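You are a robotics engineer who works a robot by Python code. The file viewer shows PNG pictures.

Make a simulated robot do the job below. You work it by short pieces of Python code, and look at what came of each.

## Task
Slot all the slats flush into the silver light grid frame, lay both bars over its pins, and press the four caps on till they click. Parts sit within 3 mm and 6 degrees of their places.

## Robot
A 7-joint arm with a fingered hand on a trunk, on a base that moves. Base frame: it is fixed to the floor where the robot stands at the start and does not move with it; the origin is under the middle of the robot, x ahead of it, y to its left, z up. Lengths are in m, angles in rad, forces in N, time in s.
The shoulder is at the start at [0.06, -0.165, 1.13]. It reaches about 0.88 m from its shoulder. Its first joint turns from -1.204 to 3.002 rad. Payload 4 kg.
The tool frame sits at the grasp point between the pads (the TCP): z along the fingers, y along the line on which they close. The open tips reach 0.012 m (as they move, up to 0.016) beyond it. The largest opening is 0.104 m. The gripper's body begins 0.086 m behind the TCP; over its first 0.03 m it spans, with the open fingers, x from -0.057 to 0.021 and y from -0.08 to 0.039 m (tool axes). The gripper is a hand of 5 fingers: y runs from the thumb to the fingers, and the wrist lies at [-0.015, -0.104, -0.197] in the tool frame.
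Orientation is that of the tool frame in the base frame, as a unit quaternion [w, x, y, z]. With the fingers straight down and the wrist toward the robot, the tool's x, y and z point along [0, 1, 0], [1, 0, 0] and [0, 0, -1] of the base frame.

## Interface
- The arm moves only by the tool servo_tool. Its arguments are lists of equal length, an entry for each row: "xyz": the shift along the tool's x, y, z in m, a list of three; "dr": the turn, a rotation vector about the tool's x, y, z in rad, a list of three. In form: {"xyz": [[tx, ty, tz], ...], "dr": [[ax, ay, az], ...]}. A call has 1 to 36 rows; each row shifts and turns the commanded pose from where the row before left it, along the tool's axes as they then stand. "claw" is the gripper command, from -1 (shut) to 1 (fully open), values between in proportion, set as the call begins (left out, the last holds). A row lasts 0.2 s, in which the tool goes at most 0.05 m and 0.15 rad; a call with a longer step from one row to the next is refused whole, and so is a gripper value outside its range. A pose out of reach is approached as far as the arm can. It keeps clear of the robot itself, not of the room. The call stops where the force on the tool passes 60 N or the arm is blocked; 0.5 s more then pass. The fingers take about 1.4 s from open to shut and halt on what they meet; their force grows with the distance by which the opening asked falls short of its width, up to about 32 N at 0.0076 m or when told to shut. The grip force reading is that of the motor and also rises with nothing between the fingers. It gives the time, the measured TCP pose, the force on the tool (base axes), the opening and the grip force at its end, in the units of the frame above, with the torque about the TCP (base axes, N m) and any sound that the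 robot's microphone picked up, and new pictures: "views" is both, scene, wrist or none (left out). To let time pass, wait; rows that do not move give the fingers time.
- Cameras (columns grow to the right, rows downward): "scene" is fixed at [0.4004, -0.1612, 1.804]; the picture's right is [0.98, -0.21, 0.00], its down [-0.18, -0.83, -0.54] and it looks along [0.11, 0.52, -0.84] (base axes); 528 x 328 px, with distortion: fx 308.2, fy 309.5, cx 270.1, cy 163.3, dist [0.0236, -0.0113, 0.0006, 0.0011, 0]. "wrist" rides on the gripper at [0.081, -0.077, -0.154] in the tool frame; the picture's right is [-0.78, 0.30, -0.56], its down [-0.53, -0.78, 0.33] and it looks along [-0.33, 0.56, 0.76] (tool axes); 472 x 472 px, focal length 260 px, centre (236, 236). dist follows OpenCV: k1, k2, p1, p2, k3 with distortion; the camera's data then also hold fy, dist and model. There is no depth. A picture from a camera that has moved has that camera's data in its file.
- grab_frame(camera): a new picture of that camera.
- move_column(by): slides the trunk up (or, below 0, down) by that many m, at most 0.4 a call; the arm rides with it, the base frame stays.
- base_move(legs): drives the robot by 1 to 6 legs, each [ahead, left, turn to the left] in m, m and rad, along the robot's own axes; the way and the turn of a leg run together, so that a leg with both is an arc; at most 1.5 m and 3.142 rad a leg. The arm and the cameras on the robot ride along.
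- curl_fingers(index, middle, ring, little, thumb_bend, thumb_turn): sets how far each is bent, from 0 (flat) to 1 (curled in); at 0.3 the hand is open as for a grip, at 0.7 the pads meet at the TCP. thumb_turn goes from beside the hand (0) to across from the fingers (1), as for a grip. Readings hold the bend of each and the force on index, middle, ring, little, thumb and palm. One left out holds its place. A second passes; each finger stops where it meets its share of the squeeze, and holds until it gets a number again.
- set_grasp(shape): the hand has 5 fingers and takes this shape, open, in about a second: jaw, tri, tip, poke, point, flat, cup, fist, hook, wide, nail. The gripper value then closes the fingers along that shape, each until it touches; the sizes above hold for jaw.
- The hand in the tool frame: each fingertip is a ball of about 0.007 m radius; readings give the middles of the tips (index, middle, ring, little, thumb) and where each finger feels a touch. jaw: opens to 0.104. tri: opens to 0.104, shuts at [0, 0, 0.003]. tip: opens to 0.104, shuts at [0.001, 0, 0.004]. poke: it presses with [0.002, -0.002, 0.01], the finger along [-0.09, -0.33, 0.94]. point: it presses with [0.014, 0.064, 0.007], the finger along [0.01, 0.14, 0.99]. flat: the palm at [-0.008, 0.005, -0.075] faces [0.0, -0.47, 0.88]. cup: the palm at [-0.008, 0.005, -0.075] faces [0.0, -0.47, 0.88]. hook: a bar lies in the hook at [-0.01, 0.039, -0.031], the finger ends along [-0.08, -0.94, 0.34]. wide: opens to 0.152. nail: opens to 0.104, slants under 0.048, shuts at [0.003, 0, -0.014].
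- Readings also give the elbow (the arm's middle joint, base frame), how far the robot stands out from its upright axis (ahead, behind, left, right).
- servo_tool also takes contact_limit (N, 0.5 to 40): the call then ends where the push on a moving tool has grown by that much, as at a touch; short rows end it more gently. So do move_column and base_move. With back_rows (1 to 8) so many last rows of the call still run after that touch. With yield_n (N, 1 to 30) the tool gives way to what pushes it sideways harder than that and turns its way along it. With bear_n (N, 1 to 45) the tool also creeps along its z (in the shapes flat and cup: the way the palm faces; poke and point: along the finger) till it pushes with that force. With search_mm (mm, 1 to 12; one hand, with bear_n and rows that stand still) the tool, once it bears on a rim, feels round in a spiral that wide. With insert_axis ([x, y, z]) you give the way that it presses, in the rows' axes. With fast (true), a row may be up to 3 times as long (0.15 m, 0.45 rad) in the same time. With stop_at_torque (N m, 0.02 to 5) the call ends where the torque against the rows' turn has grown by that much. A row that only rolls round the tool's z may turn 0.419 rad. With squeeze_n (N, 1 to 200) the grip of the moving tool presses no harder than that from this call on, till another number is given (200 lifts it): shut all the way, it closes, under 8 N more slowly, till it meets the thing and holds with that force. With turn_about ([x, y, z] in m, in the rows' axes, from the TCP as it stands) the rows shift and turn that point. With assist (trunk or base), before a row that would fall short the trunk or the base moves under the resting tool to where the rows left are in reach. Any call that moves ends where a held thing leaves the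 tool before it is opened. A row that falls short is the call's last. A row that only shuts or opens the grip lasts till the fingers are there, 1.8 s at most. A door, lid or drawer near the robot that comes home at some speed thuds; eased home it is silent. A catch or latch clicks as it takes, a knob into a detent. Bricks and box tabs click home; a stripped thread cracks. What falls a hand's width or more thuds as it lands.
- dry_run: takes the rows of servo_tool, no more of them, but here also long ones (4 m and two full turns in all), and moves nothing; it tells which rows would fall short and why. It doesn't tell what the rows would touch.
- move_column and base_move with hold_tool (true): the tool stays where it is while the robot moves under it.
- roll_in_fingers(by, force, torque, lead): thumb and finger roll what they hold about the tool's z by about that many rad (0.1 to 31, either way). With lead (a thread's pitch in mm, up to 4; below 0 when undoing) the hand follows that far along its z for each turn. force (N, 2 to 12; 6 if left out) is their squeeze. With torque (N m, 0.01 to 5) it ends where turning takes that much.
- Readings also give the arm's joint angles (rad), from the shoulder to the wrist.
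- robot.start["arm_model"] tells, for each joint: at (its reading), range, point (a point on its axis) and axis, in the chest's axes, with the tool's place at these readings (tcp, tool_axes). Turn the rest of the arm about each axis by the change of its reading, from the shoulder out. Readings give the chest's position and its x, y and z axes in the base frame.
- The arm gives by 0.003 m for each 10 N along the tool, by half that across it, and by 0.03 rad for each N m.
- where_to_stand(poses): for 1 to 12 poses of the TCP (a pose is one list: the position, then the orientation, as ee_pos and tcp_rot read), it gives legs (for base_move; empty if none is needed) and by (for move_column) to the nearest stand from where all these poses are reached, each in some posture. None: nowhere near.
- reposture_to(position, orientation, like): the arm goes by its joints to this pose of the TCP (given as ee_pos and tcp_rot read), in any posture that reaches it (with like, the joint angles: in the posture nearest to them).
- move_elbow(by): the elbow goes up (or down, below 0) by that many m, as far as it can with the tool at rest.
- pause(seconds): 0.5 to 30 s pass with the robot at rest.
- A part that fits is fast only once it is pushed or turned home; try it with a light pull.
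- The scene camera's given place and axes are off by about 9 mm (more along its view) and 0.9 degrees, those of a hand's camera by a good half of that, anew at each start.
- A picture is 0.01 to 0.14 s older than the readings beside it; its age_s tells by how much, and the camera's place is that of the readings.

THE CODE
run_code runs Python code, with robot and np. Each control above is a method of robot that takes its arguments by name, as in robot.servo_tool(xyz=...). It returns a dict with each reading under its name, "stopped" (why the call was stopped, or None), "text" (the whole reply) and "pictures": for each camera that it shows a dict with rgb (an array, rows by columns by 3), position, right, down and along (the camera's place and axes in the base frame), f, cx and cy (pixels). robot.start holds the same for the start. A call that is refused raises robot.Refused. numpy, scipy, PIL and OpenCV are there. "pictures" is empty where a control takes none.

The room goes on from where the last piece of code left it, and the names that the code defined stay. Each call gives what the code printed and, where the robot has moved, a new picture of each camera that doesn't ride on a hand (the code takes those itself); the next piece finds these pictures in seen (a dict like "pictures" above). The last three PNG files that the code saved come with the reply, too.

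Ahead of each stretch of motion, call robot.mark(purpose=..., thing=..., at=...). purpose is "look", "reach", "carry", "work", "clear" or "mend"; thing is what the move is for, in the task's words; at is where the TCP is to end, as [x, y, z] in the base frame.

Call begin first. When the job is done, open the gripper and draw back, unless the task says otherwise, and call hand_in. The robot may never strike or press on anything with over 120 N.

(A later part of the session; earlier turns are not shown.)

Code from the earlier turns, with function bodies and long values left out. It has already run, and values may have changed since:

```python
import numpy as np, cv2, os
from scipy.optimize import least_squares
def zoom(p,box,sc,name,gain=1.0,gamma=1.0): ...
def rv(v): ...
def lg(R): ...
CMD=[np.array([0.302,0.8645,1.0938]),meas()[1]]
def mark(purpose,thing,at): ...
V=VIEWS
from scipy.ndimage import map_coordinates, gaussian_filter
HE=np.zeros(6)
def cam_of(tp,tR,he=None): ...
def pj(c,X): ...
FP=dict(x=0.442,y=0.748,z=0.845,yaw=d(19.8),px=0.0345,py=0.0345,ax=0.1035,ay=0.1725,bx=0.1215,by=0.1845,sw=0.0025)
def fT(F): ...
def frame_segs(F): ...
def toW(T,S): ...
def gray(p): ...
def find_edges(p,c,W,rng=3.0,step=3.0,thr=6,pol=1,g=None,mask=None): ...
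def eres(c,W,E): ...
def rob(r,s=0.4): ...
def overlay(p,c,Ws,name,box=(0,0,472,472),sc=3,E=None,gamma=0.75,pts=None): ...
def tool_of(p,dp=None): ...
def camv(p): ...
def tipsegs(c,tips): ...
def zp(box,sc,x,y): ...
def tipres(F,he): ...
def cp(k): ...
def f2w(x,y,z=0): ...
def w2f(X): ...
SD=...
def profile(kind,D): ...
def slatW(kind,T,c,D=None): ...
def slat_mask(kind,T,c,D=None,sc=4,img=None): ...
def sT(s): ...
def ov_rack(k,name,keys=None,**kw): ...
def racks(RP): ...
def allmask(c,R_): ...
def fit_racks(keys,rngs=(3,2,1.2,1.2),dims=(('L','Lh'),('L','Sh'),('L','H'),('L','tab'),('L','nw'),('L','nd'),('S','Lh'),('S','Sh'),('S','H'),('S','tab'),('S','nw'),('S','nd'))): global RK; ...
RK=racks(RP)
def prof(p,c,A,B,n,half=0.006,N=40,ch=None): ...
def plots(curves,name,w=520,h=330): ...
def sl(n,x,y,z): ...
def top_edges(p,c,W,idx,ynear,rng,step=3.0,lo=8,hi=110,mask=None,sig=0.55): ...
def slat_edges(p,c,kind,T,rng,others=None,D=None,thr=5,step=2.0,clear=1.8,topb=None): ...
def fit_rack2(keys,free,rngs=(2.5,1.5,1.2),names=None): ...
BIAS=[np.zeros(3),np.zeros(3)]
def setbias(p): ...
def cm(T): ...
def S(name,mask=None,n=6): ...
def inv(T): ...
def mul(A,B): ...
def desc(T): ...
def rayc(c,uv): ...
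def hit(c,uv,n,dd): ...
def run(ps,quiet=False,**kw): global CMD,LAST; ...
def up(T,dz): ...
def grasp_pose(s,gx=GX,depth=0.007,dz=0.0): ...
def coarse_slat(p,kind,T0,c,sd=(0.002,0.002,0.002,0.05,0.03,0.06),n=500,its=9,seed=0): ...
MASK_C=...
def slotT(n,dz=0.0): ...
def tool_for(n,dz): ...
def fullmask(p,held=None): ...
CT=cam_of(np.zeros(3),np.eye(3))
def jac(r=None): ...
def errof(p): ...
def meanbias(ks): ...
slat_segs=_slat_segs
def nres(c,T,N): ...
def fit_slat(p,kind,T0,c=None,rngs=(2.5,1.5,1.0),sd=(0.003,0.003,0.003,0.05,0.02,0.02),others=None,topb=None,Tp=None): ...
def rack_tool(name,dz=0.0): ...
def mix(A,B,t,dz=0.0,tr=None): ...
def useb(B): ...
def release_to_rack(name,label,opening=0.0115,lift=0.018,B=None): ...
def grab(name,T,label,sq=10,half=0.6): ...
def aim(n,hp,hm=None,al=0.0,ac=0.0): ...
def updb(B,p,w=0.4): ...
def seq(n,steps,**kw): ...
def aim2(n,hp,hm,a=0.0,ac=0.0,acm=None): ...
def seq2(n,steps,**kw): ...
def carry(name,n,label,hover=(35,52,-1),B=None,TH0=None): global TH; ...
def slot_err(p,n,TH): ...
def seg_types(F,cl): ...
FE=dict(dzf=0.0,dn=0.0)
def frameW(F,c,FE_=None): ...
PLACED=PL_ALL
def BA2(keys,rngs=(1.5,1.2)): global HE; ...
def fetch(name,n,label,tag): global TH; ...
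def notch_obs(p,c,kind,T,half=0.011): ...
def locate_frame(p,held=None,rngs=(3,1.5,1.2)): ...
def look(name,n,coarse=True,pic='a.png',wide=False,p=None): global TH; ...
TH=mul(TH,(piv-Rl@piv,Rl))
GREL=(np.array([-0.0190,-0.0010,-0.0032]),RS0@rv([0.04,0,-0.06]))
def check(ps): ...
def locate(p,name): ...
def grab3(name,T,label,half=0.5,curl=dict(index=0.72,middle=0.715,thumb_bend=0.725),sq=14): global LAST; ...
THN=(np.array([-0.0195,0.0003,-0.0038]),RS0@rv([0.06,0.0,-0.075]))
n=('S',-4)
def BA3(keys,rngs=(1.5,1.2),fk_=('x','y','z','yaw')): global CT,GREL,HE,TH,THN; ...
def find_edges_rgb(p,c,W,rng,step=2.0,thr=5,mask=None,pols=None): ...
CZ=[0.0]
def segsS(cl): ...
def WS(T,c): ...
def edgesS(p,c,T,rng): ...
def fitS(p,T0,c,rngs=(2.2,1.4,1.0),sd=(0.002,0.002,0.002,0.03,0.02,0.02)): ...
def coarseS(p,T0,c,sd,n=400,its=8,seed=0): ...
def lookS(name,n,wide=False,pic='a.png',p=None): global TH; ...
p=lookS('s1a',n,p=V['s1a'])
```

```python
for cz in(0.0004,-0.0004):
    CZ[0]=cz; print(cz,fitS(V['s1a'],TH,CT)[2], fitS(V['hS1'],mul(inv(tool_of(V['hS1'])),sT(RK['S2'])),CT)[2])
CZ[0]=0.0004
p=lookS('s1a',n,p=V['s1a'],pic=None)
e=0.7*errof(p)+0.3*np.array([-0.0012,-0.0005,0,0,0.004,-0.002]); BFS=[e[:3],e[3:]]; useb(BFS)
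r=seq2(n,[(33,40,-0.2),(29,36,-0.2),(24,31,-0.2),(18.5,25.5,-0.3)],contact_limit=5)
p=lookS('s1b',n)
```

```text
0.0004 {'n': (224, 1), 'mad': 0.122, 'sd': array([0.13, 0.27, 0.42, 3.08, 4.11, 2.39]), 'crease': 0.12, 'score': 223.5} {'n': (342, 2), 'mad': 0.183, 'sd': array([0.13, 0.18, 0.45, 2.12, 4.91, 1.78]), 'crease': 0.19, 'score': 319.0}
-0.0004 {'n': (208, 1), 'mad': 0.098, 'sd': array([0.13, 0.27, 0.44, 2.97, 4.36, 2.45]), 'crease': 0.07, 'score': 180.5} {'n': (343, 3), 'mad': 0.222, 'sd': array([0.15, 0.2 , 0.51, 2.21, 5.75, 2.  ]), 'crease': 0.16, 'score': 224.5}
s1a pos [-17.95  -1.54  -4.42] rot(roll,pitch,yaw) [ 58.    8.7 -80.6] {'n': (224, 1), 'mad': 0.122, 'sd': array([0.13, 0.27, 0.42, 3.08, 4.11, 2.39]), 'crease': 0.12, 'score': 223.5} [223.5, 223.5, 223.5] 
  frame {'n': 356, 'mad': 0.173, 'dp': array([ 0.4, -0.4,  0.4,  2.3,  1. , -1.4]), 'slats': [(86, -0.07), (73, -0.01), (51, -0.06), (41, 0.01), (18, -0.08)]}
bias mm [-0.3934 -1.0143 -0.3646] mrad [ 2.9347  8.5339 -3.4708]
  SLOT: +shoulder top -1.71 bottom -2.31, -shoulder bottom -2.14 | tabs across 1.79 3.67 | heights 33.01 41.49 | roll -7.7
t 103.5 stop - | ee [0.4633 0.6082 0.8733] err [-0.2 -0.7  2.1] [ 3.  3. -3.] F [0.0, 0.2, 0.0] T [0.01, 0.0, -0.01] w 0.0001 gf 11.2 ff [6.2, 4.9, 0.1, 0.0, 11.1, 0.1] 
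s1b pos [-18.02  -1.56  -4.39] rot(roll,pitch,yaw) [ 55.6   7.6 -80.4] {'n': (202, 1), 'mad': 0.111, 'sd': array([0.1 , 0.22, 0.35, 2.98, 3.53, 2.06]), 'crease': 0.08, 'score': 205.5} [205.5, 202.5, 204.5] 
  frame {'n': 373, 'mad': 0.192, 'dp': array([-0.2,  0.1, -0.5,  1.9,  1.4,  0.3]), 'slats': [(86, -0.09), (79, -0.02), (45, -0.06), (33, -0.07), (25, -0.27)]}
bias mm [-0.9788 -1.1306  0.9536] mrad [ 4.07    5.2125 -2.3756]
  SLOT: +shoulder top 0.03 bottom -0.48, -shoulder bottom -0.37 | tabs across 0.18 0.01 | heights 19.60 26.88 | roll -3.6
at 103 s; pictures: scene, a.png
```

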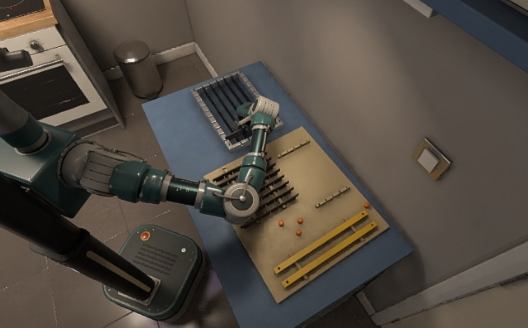

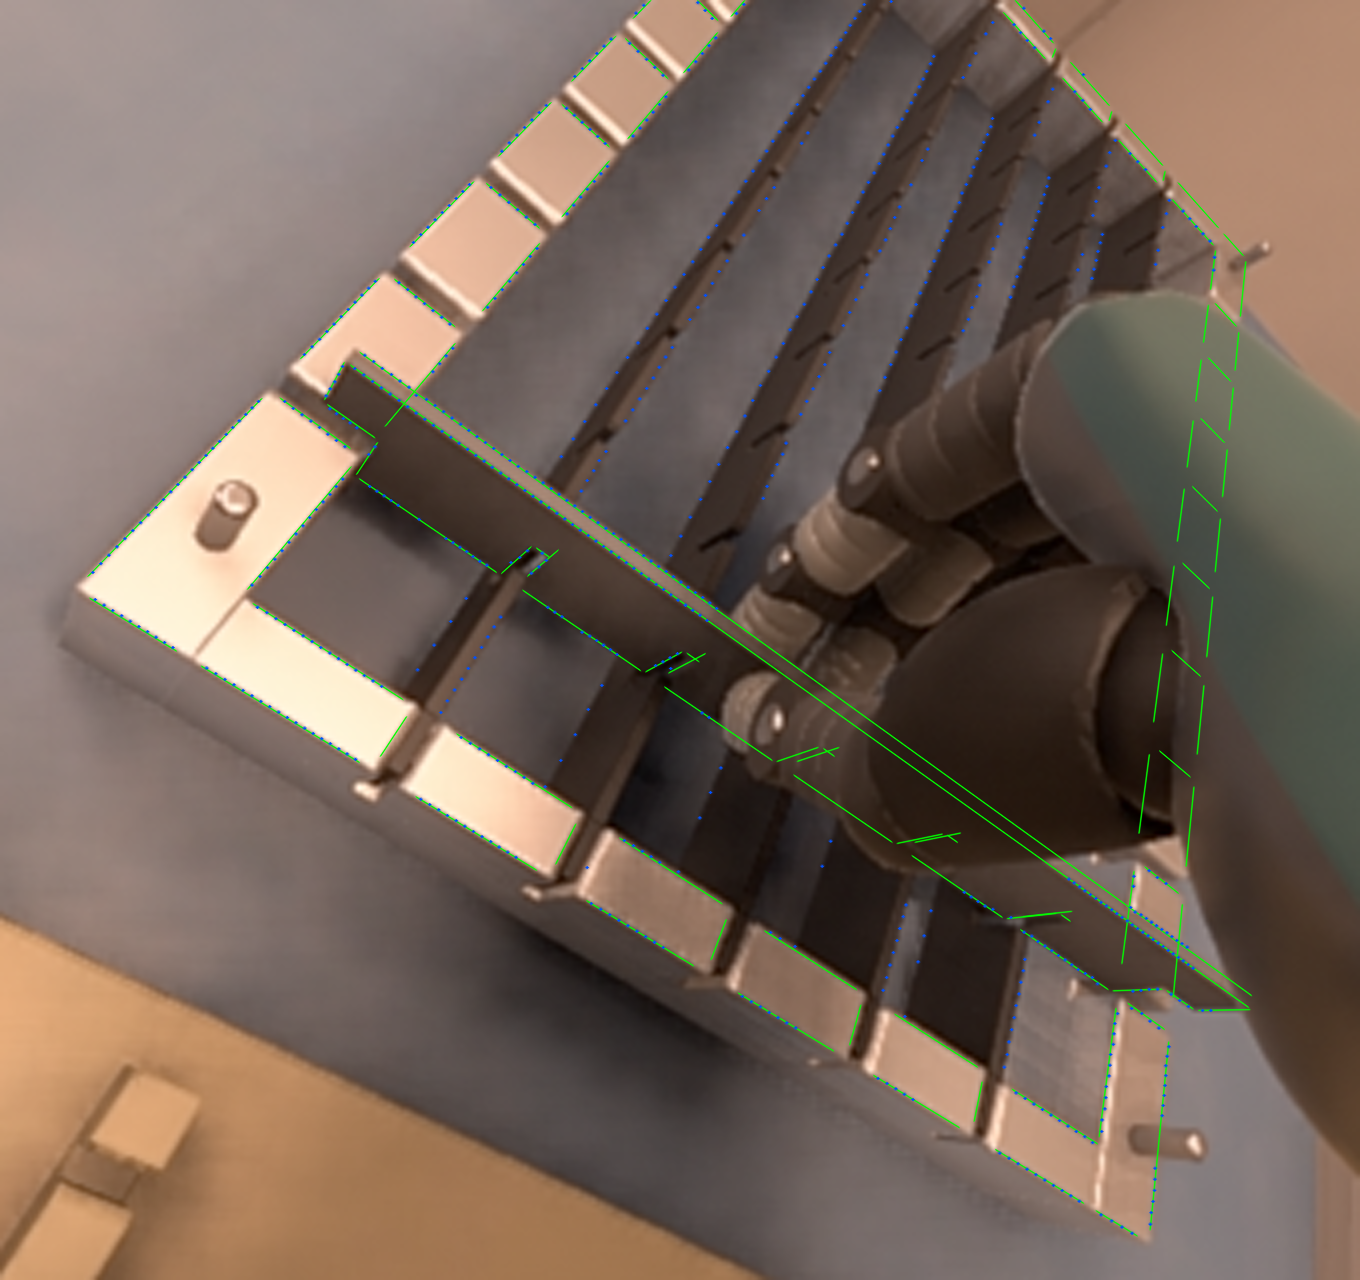

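```python
updb(BFS,p,0.7)
r=seq2(n,[(15.5,22.5,-0.1),(12,19,-0.1),(9.5,16,0.55),(8,12,0.55),(7,8,0.2)],contact_limit=5)
p=lookS('s1c',n); print(r.get('touch'))
```

```text
t 105.0 stop stopped in row 5: the force on the tool changed by as much as was aske | ee [0.4622 0.6086 0.8624] err [-0.3 -0.   0.8] [ 0. -7. -7.] F [3.4, 0.9, 1.6] T [-0.04, 0.06, -0.04] w 0.0001 gf 11.9 ff [6.7, 4.9, 0.0, 0.1, 11.9, 0.0] 
s1c pos [-18.87  -1.65  -3.5 ] rot(roll,pitch,yaw) [ 51.6 -49.  -79.8] {'n': (208, 1), 'mad': 0.128, 'sd': array([0.12, 0.28, 0.42, 3.35, 3.91, 2.44]), 'crease': 0.07, 'score': 190.5} [41.5, 188.5, 190.5] 
  frame {'n': 382, 'mad': 0.208, 'dp': array([ 0.7, -0. ,  0.2,  2.3,  0.8,  1.2]), 'slats': [(90, -0.08), (82, -0.02), (46, -0.03), (31, 0.02), (23, -0.1)]}
bias mm [-0.0025 -0.5042  1.4745] mrad [ 3.2178 -6.3662 -4.7676]
  SLOT: +shoulder top 0.06 bottom 0.46, -shoulder bottom 0.53 | tabs across -0.21 -0.17 | heights 15.98 10.34 | roll 2.7
[[0.0074, 0.002, 0.0033], [-0.01, 0.0006, 0.003], None, None, [0.0, -0.0021, 0.0032]]
at 105 s; pictures: scene, a.png
```

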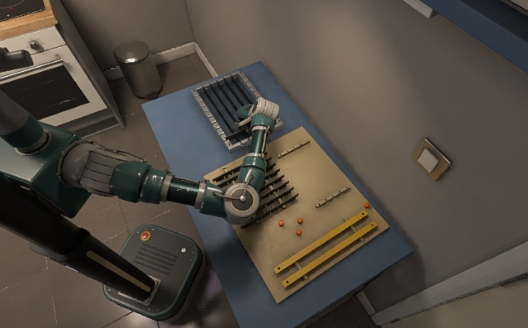

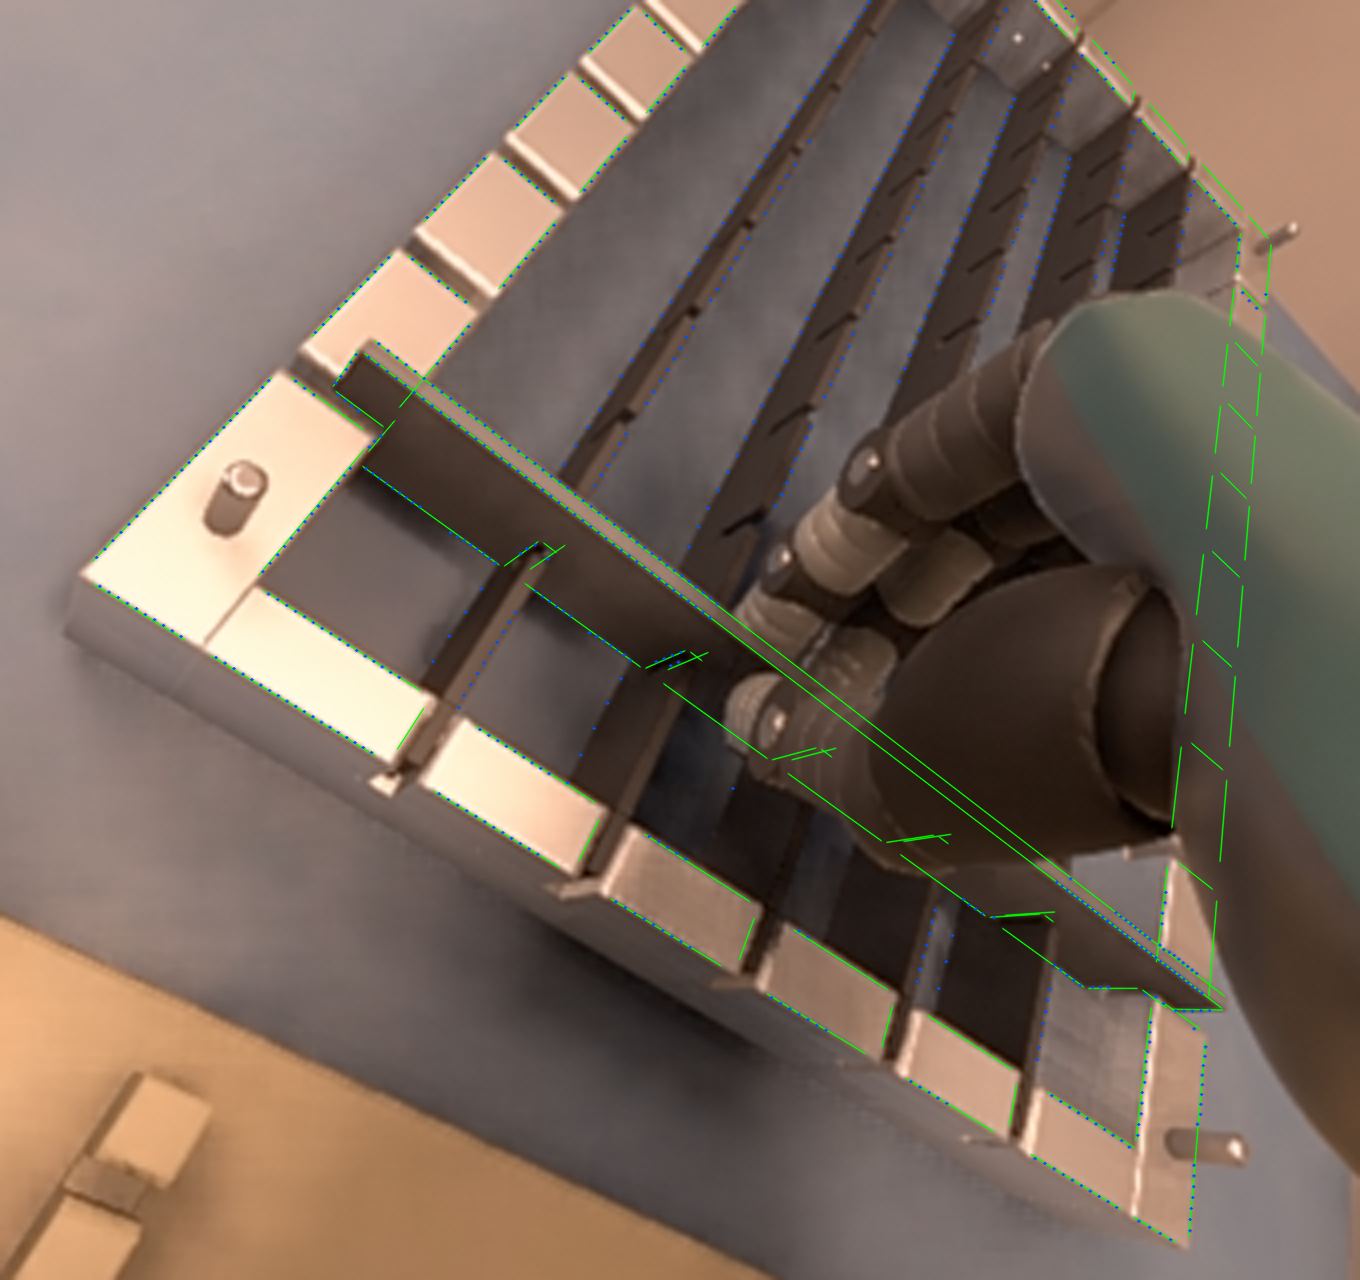

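```python
TH=V['s1b']['TH']
r=seq2(n,[(11.5,13,-0.7),(10,11,-0.8),(8,8.5,-0.6)],contact_limit=6)
TH=mix(V['s1b']['TH'],V['s1c']['TH'],0.3); p=lookS('s1d',n,wide=True); print(r.get('touch'))
```

```text
t 105.9 stop - | ee [0.463  0.6094 0.8594] err [-0.5  0.6  3.1] [ 4.  1. -4.] F [5.2, 0.6, 2.7] T [-0.01, 0.02, 0.01] w 0.0001 gf 12.7 ff [6.6, 4.9, 0.0, 0.0, 12.6, 0.0] 
s1d pos [-19.53  -3.64  -1.89] rot(roll,pitch,yaw) [155.4 -68.9 -78.7] {'n': (119, 0), 'mad': 0.028, 'sd': array([0.13, 0.6 , 0.65, 6.79, 5.13, 4.22]), 'crease': None, 'score': 110.5} [40.0, 103.5, 110.5] 
  frame {'n': 372, 'mad': 0.179, 'dp': array([-0. , -0.3, -0.6,  1.3,  2.3,  0.5]), 'slats': [(79, -0.03), (42, -0.27), (27, -0.04), (21, -0.13)]}
bias mm [-0.5253 -0.4029  2.4017] mrad [ 5.2575  3.2512 -3.7139]
  SLOT: +shoulder top -0.92 bottom 0.25, -shoulder bottom 0.87 | tabs across 3.18 2.79 | heights 14.83 -1.82 | roll 97.7
[[0.0073, 0.0021, 0.0033], [-0.0104, 0.0011, 0.0026], None, None, [0.0001, -0.0017, 0.003]]
at 106 s; pictures: scene, a.png
```

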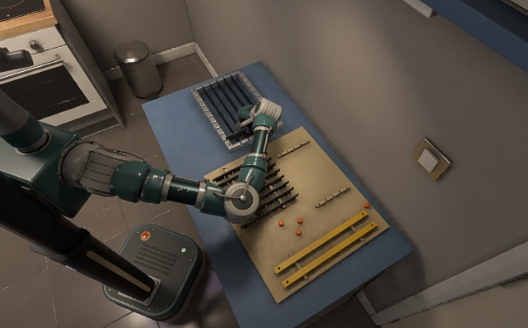

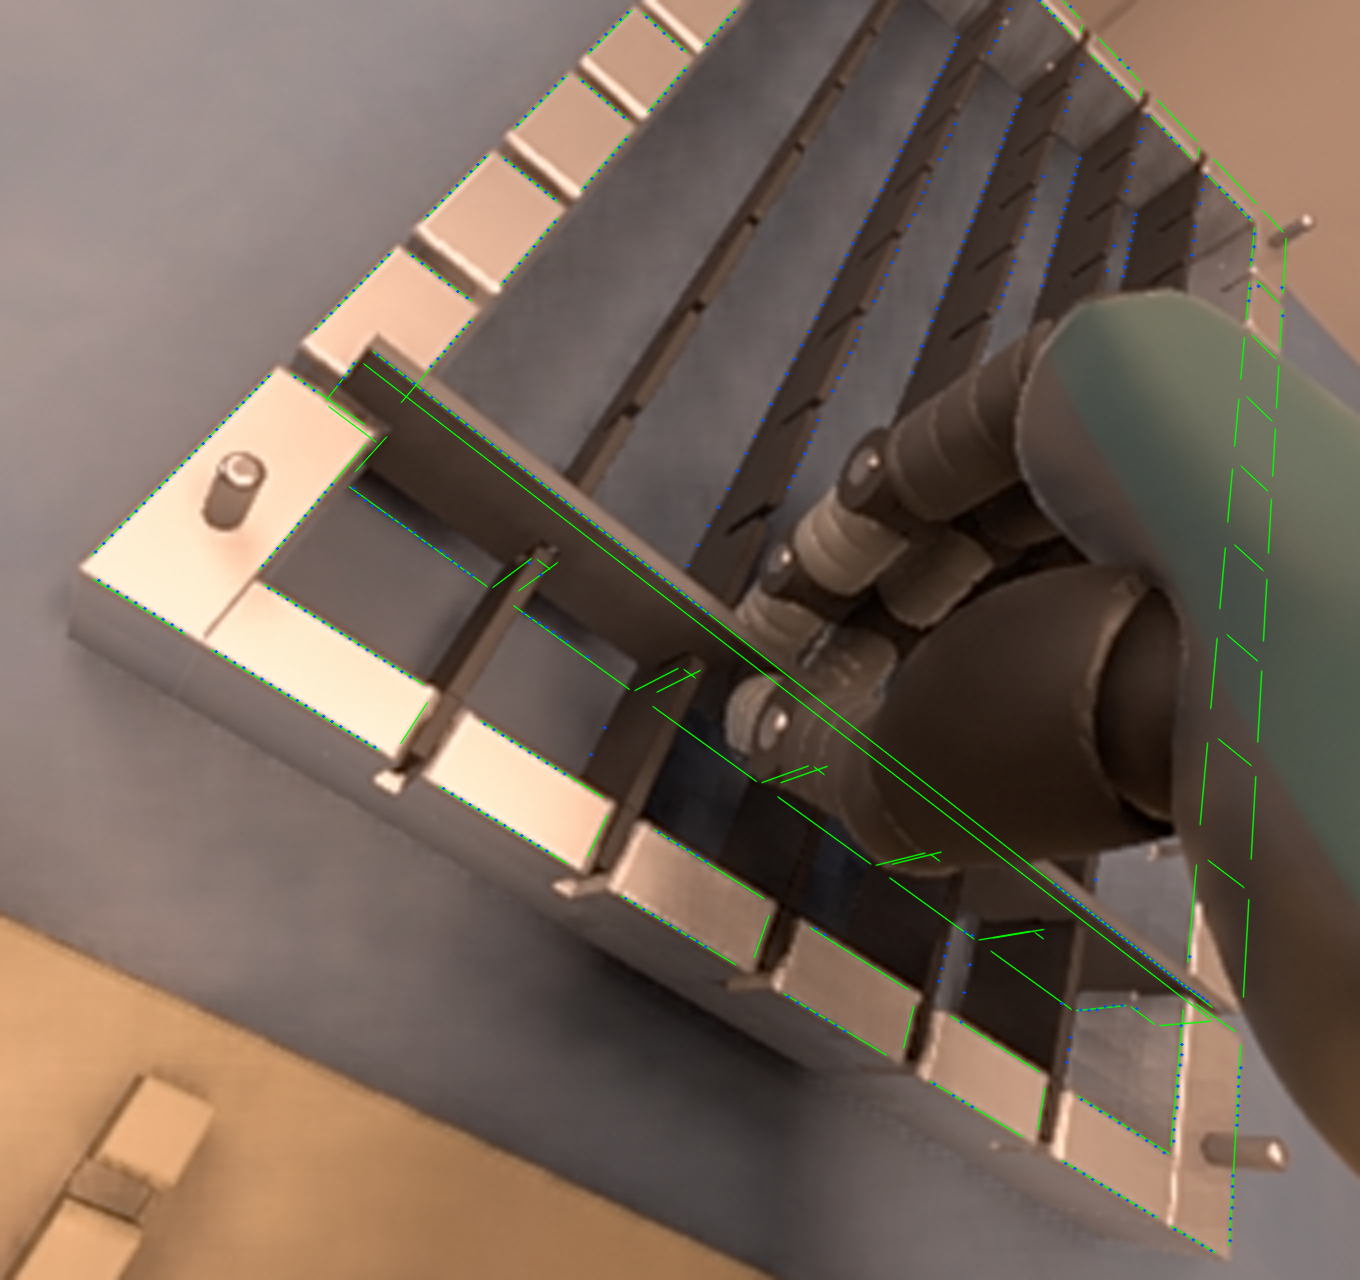

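```python
p=V['s1d']; best=None
for dpit in(-0.02,-0.03,-0.04,-0.05):
    piv=np.array([0.018,0,-0.008]); Rl=rv([0,dpit,0]); T0=mul(V['s1c']['TH'],(piv-Rl@piv,Rl))
    for T1 in (T0,coarseS(p,T0,CT,(0.0005,0.0003,0.0005,0.004,0.008,0.004))):
        r_=fitS(p,T1,CT,sd=(0.002,0.001,0.001,0.01,0.02,0.01)); print(desc(r_[0]),r_[2]['score'])
        if best is None or r_[2]['score']>best[2]['score']: best=r_
TH=best[0]; p['TH']=TH; print(locate_frame(p,('S',TH))); slot_err(p,n,TH)
overlay(p,CT,[WS(TH,CT)],'a.png',E=best[1],box=(100,180,360,380),sc=5)
zoom(p,(105,185,195,265),13,'b.png',gamma=0.55);
```

```text
pos [-19.61  -2.03  -3.94] rot(roll,pitch,yaw) [ 58.1 -67.5 -80.6] 195.0
pos [-19.82  -2.55  -4.81] rot(roll,pitch,yaw) [ 53.6 -75.2 -75.8] 188.5
pos [-19.65  -2.11  -4.07] rot(roll,pitch,yaw) [ 57.3 -68.6 -79.8] 198.5
pos [-19.75  -2.31  -4.39] rot(roll,pitch,yaw) [ 56.2 -72.3 -77.7] 187.5
pos [-19.65  -2.11  -4.07] rot(roll,pitch,yaw) [ 57.4 -69.  -79.7] 196.0
pos [-19.76  -2.35  -4.46] rot(roll,pitch,yaw) [ 55.8 -72.8 -77.3] 185.0
pos [-19.55  -2.16  -1.75] rot(roll,pitch,yaw) [ 55.  -88.8 -83.8] 102.0
pos [-19.98  -3.07  -5.66] rot(roll,pitch,yaw) [ 48.8 -82.1 -71.7] 199.5
{'n': 376, 'mad': 0.175, 'dp': array([-0. , -0.3, -0.6,  1.3,  2.4,  0.5]), 'slats': [(79, -0.03), (43, -0.27), (28, -0.04), (23, -0.14)]}
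  SLOT: +shoulder top -1.27 bottom 0.16, -shoulder bottom 1.10 | tabs across 2.39 -0.33 | heights 20.41 0.10 | roll -8.3
at 106 s; pictures: a.png, b.png
```

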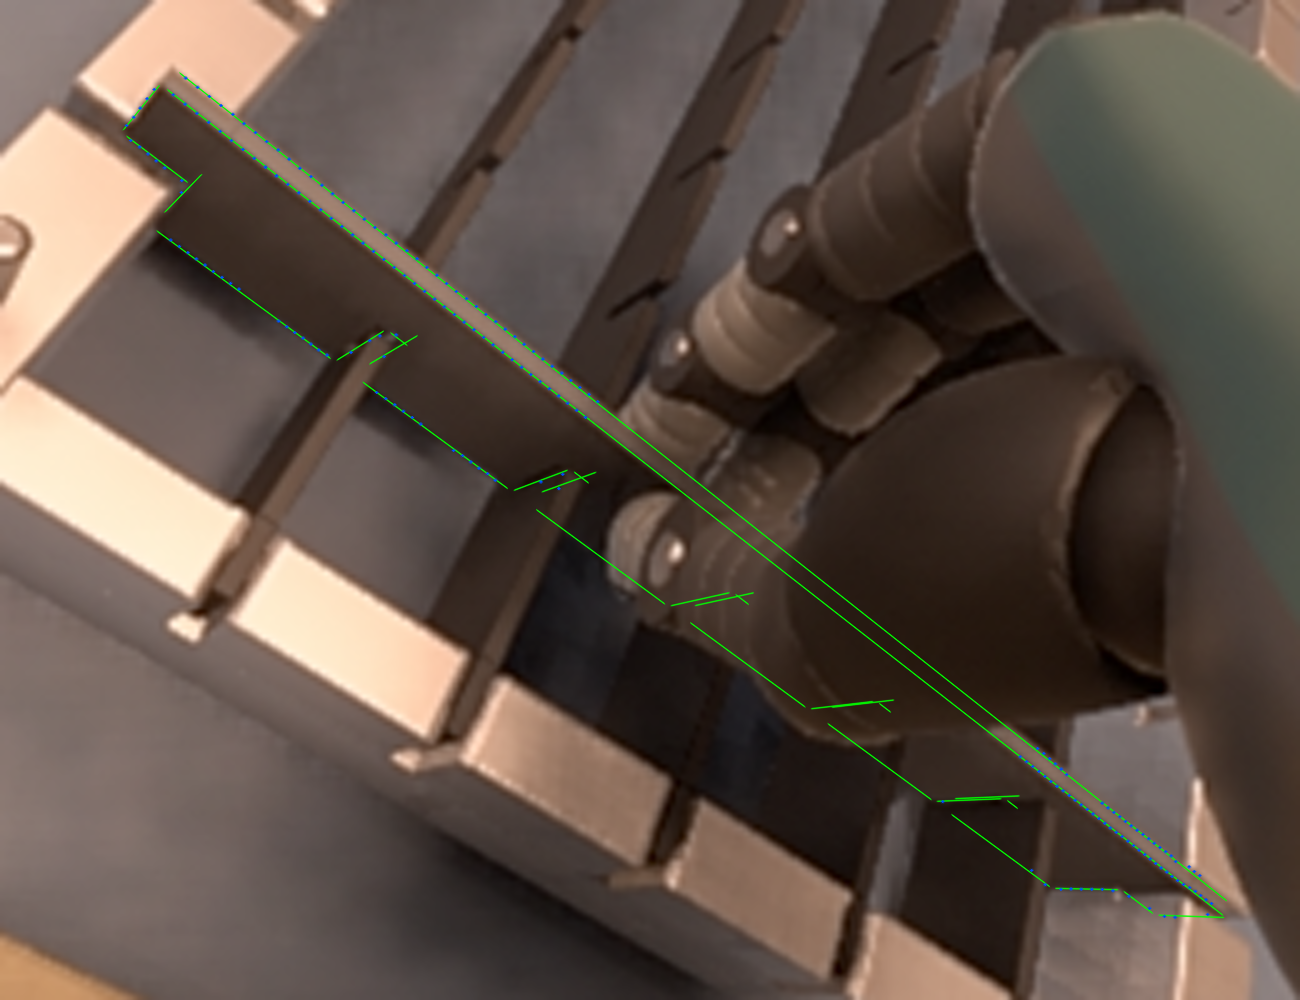

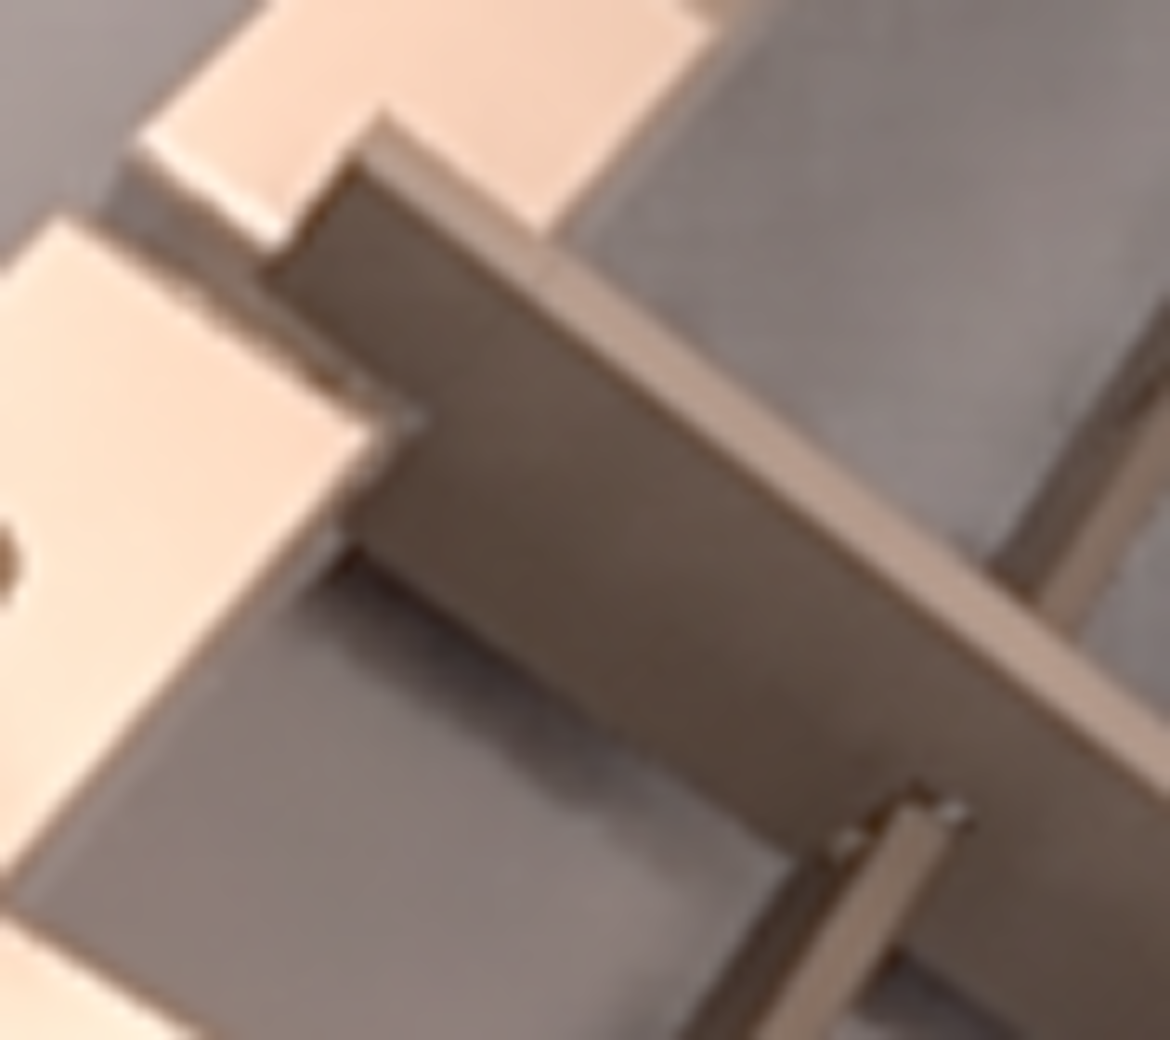

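```python
mark('mend','first short slat (free the near end)',CMD[0]+BIAS[0])
Rf=fT(FP)[1]; c0=(CMD[0].copy(),CMD[1].copy())
r=run([(c0[0]+Rf@np.array([0.0012,0,0.0006]),c0[1]),(c0[0]+Rf@np.array([0.0022,0,0.0008]),c0[1]),(c0[0]+Rf@np.array([0.0022,0,0.0008]),c0[1])])
def refitS(name,n,T0s,pic='a.png'):
    global TH
    p=V.get(name) or S(name,MASK_C); res=[]
    for T0 in T0s:
        for T1 in (T0,coarseS(p,T0,CT,(0.0005,0.0003,0.0005,0.004,0.008,0.004))): res.append(fitS(p,T1,CT,sd=(0.002,0.0006,0.001,0.01,0.02,0.01)))
    TH,E,info=max(res,key=lambda r:r[2]['score']); p['TH']=TH; print(name,desc(TH),info,[r[2]['score'] for r in res]); print('  ',locate_frame(p,('S',TH))); setbias(p); slot_err(p,n,TH)
    c=camv(p); W,use=frameW(FP,c); overlay(p,c,[WS(mul(tool_of(p),TH),c),W[use]],pic,E=E,box=(40,110,380,430),sc=4); return p
def pitched(T,a): piv=np.array([0.018,0,-0.008]); Rl=rv([0,a,0]); return mul(T,(piv-Rl@piv,Rl))
p=refitS('s1e',n,[pitched(V['s1b']['TH'],a) for a in(0,-0.025,-0.05,-0.075)])
```

```text
t 106.6 stop - | ee [0.4632 0.6094 0.8595] err [-2.4 -0.1  2.4] [ 3.  3. -2.] F [3.3, -0.1, 1.1] T [0.02, 0.01, -0.03] w 0.0001 gf 12.4 ff [6.8, 5.0, 0.0, 0.1, 12.2, 0.0] 
s1e pos [-19.24  -1.54  -3.06] rot(roll,pitch,yaw) [ 58.9 -58.1 -85.9] {'n': (208, 1), 'mad': 0.127, 'sd': array([0.11, 0.26, 0.39, 3.49, 3.6 , 2.29]), 'crease': 0.08, 'score': 201.5} [46.0, 201.5, 48.0, 195.0, 194.0, 193.0, 195.0, 190.5]
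   {'n': 378, 'mad': 0.163, 'dp': array([ 0.1, -0.4, -0.5,  1.4,  2.1,  0.3]), 'slats': [(77, -0.05), (43, -0.38), (29, -0.04), (23, -0.14)]}
bias mm [-2.3331 -1.1859  1.7419] mrad [ 4.6895  4.5102 -2.4025]
  SLOT: +shoulder top -0.75 bottom 0.35, -shoulder bottom 0.89 | tabs across -0.47 -0.24 | heights 15.59 0.08 | roll 1.0
at 107 s; pictures: scene, a.png
```

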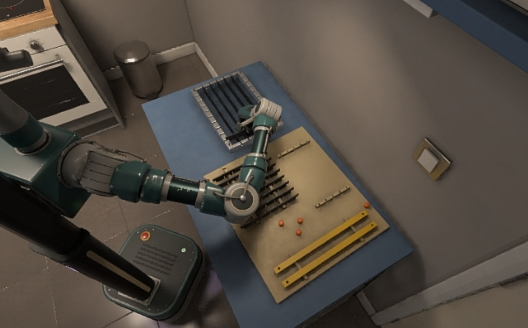

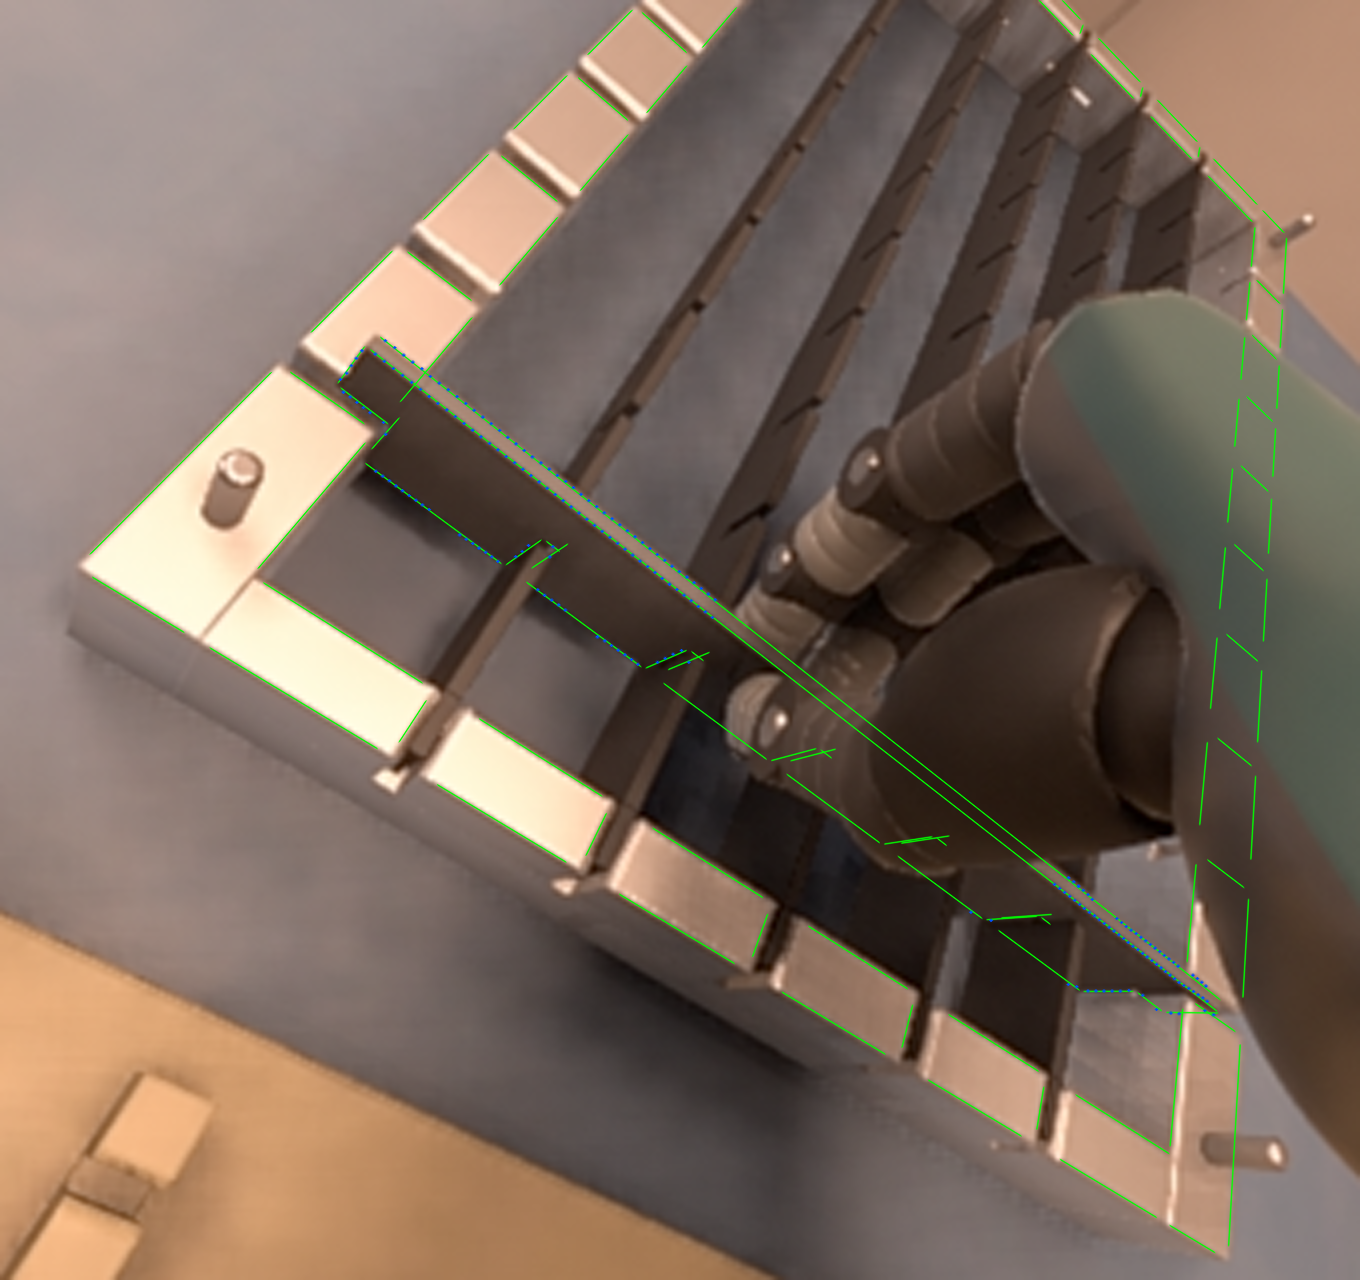

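```python
c0=(CMD[0].copy(),CMD[1].copy())
r=run([(c0[0]+Rf@np.array([x,0,0]),c0[1]) for x in(0.0012,0.0024,0.003,0.003,0.003)]); print(r.get('mean force'))
p=refitS('s1f',n,[pitched(V['s1b']['TH'],a) for a in(0,-0.025,-0.05,-0.075)])
```

```text
t 108.0 stop - | ee [0.4638 0.6091 0.8577] err [-4.6 -1.4  0.6] [-2.  8.  3.] F [-4.3, -2.4, 0.4] T [-0.05, -0.02, 0.02] w 0.0001 gf 11.9 ff [6.3, 6.4, 0.0, 0.1, 10.4, 0.0] 
[-4.53, -2.36, 0.75]
s1f pos [-19.36  -1.84  -4.74] rot(roll,pitch,yaw) [ 54.5 -43.4 -83.3] {'n': (192, 1), 'mad': 0.101, 'sd': array([0.11, 0.28, 0.43, 3.73, 4.  , 2.54]), 'crease': 0.07, 'score': 198.0} [84.5, 193.0, 79.5, 193.0, 198.0, 192.0, 88.5, 193.0]
   {'n': 377, 'mad': 0.154, 'dp': array([-0.1, -0.5,  0.1,  2.7,  1.5, -2.6]), 'slats': [(77, -0.05), (43, -0.32), (30, -0.02), (23, -0.09)]}
bias mm [-4.6847 -2.0262 -0.0622] mrad [ 1.5788  9.4466 -0.0172]
  SLOT: +shoulder top -1.52 bottom -0.56, -shoulder bottom -0.14 | tabs across 0.29 -0.44 | heights 14.38 0.75 | roll -2.7
at 108 s; pictures: scene, a.png
```

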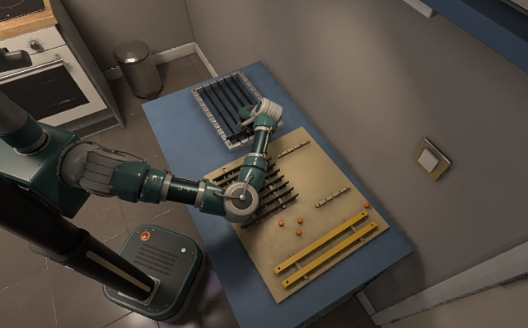

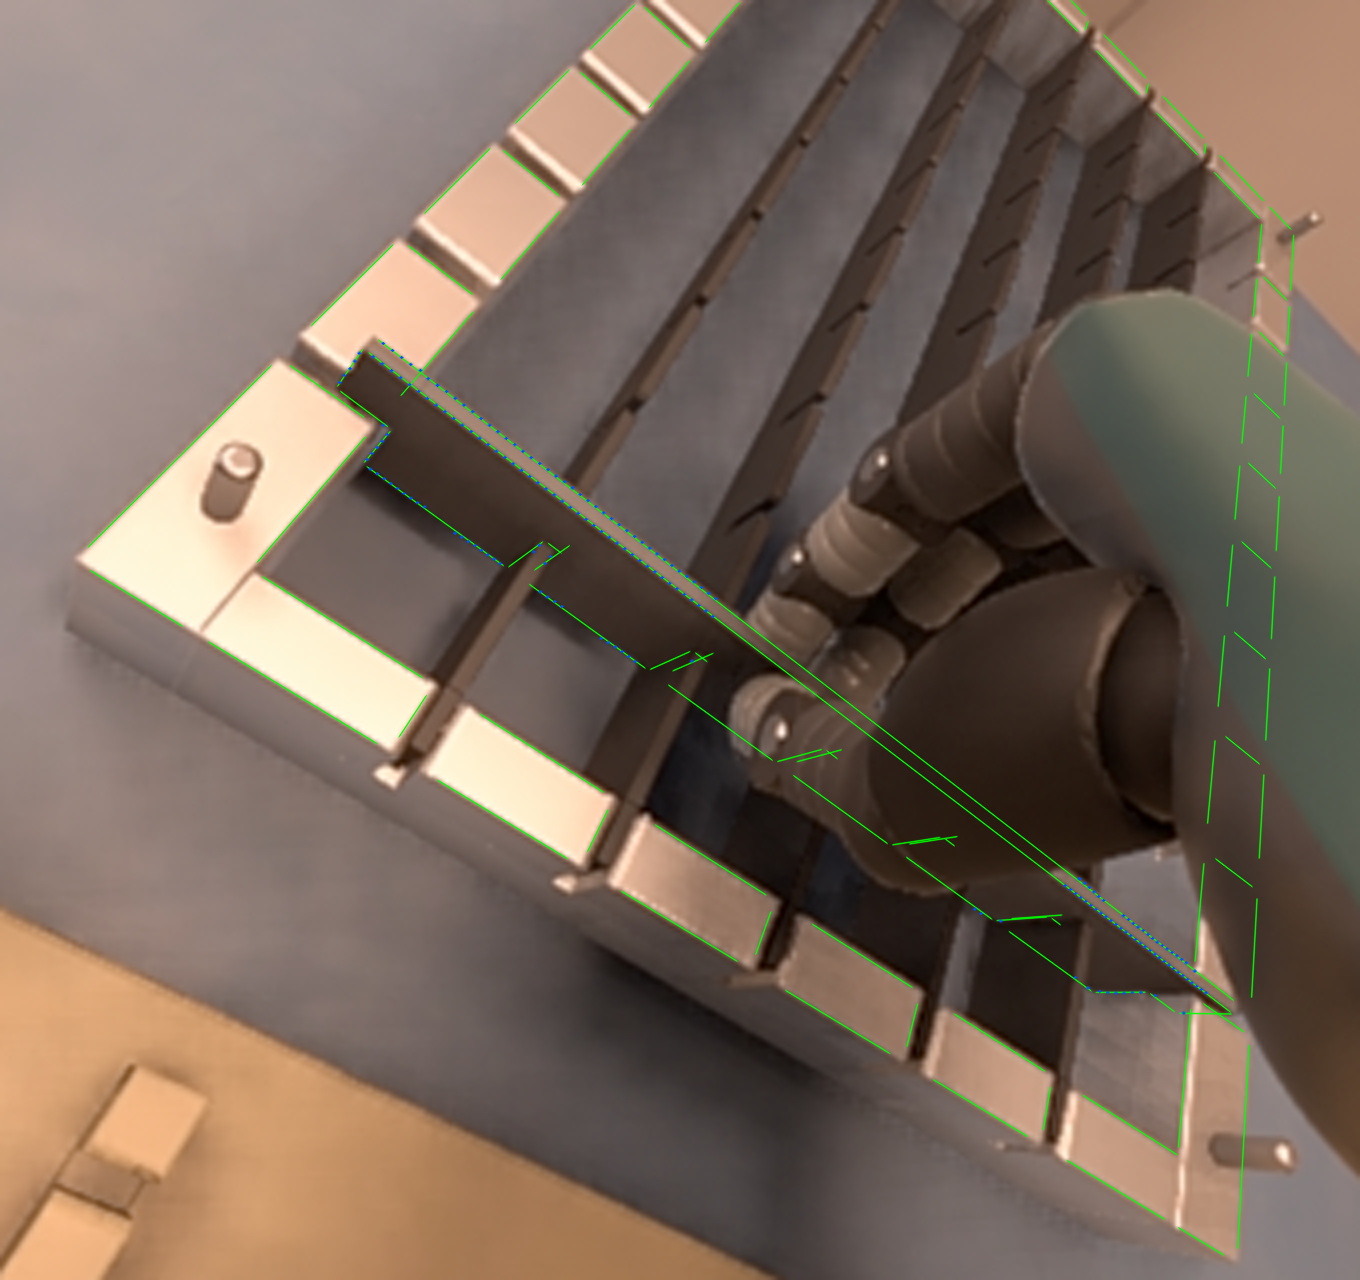

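```python
mark('carry','first short slat',CMD[0]+BIAS[0]-[0,0,0.003])
c0=(CMD[0].copy(),CMD[1].copy())
r=run([(c0[0]+Rf@np.array([x,0,z]),c0[1]) for x,z in((-0.0012,-0.0008),(-0.0018,-0.002),(-0.002,-0.0035),(-0.002,-0.0035))],contact_limit=9); print(r.get('touch'))
p=refitS('s1g',n,[pitched(V['s1b']['TH'],a) for a in(0.02,0,-0.025,-0.05)])
```

```text
t 109.1 stop - | ee [0.4652 0.6095 0.855 ] err [-1.3 -0.3  1.4] [2. 1. 0.] F [-1.0, -1.4, 0.7] T [0.0, -0.03, -0.02] w 0.0001 gf 8.0 ff [4.9, 2.9, 0.2, 0.0, 7.6, 0.1] 
[[0.0059, 0.0008, 0.0031], [-0.0124, 0.0015, 0.0027], None, None, [-0.0017, -0.0023, 0.0026]]
s1g pos [-18.81  -2.18  -2.89] rot(roll,pitch,yaw) [ 26.  -18.1 -82.7] {'n': (191, 0), 'mad': 0.187, 'sd': array([0.17, 0.34, 0.55, 4.06, 5.13, 3.07]), 'crease': 0.17, 'score': 191.0} [157.5, 191.0, 186.5, 190.0, 189.0, 189.0, 190.0, 186.5]
   {'n': 387, 'mad': 0.17, 'dp': array([-0.6, -0.6, -0.1,  1.2,  2.4, -1.3]), 'slats': [(79, -0.05), (42, -0.13), (31, -0.04), (23, -0.0)]}
bias mm [-3.0035 -1.3887  0.9534] mrad [ 3.7765  5.5971 -2.8871]
  SLOT: +shoulder top -1.02 bottom -0.49, -shoulder bottom -0.36 | tabs across -0.14 -0.31 | heights 7.09 -0.49 | roll -33.0
at 109 s; pictures: scene, a.png
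```

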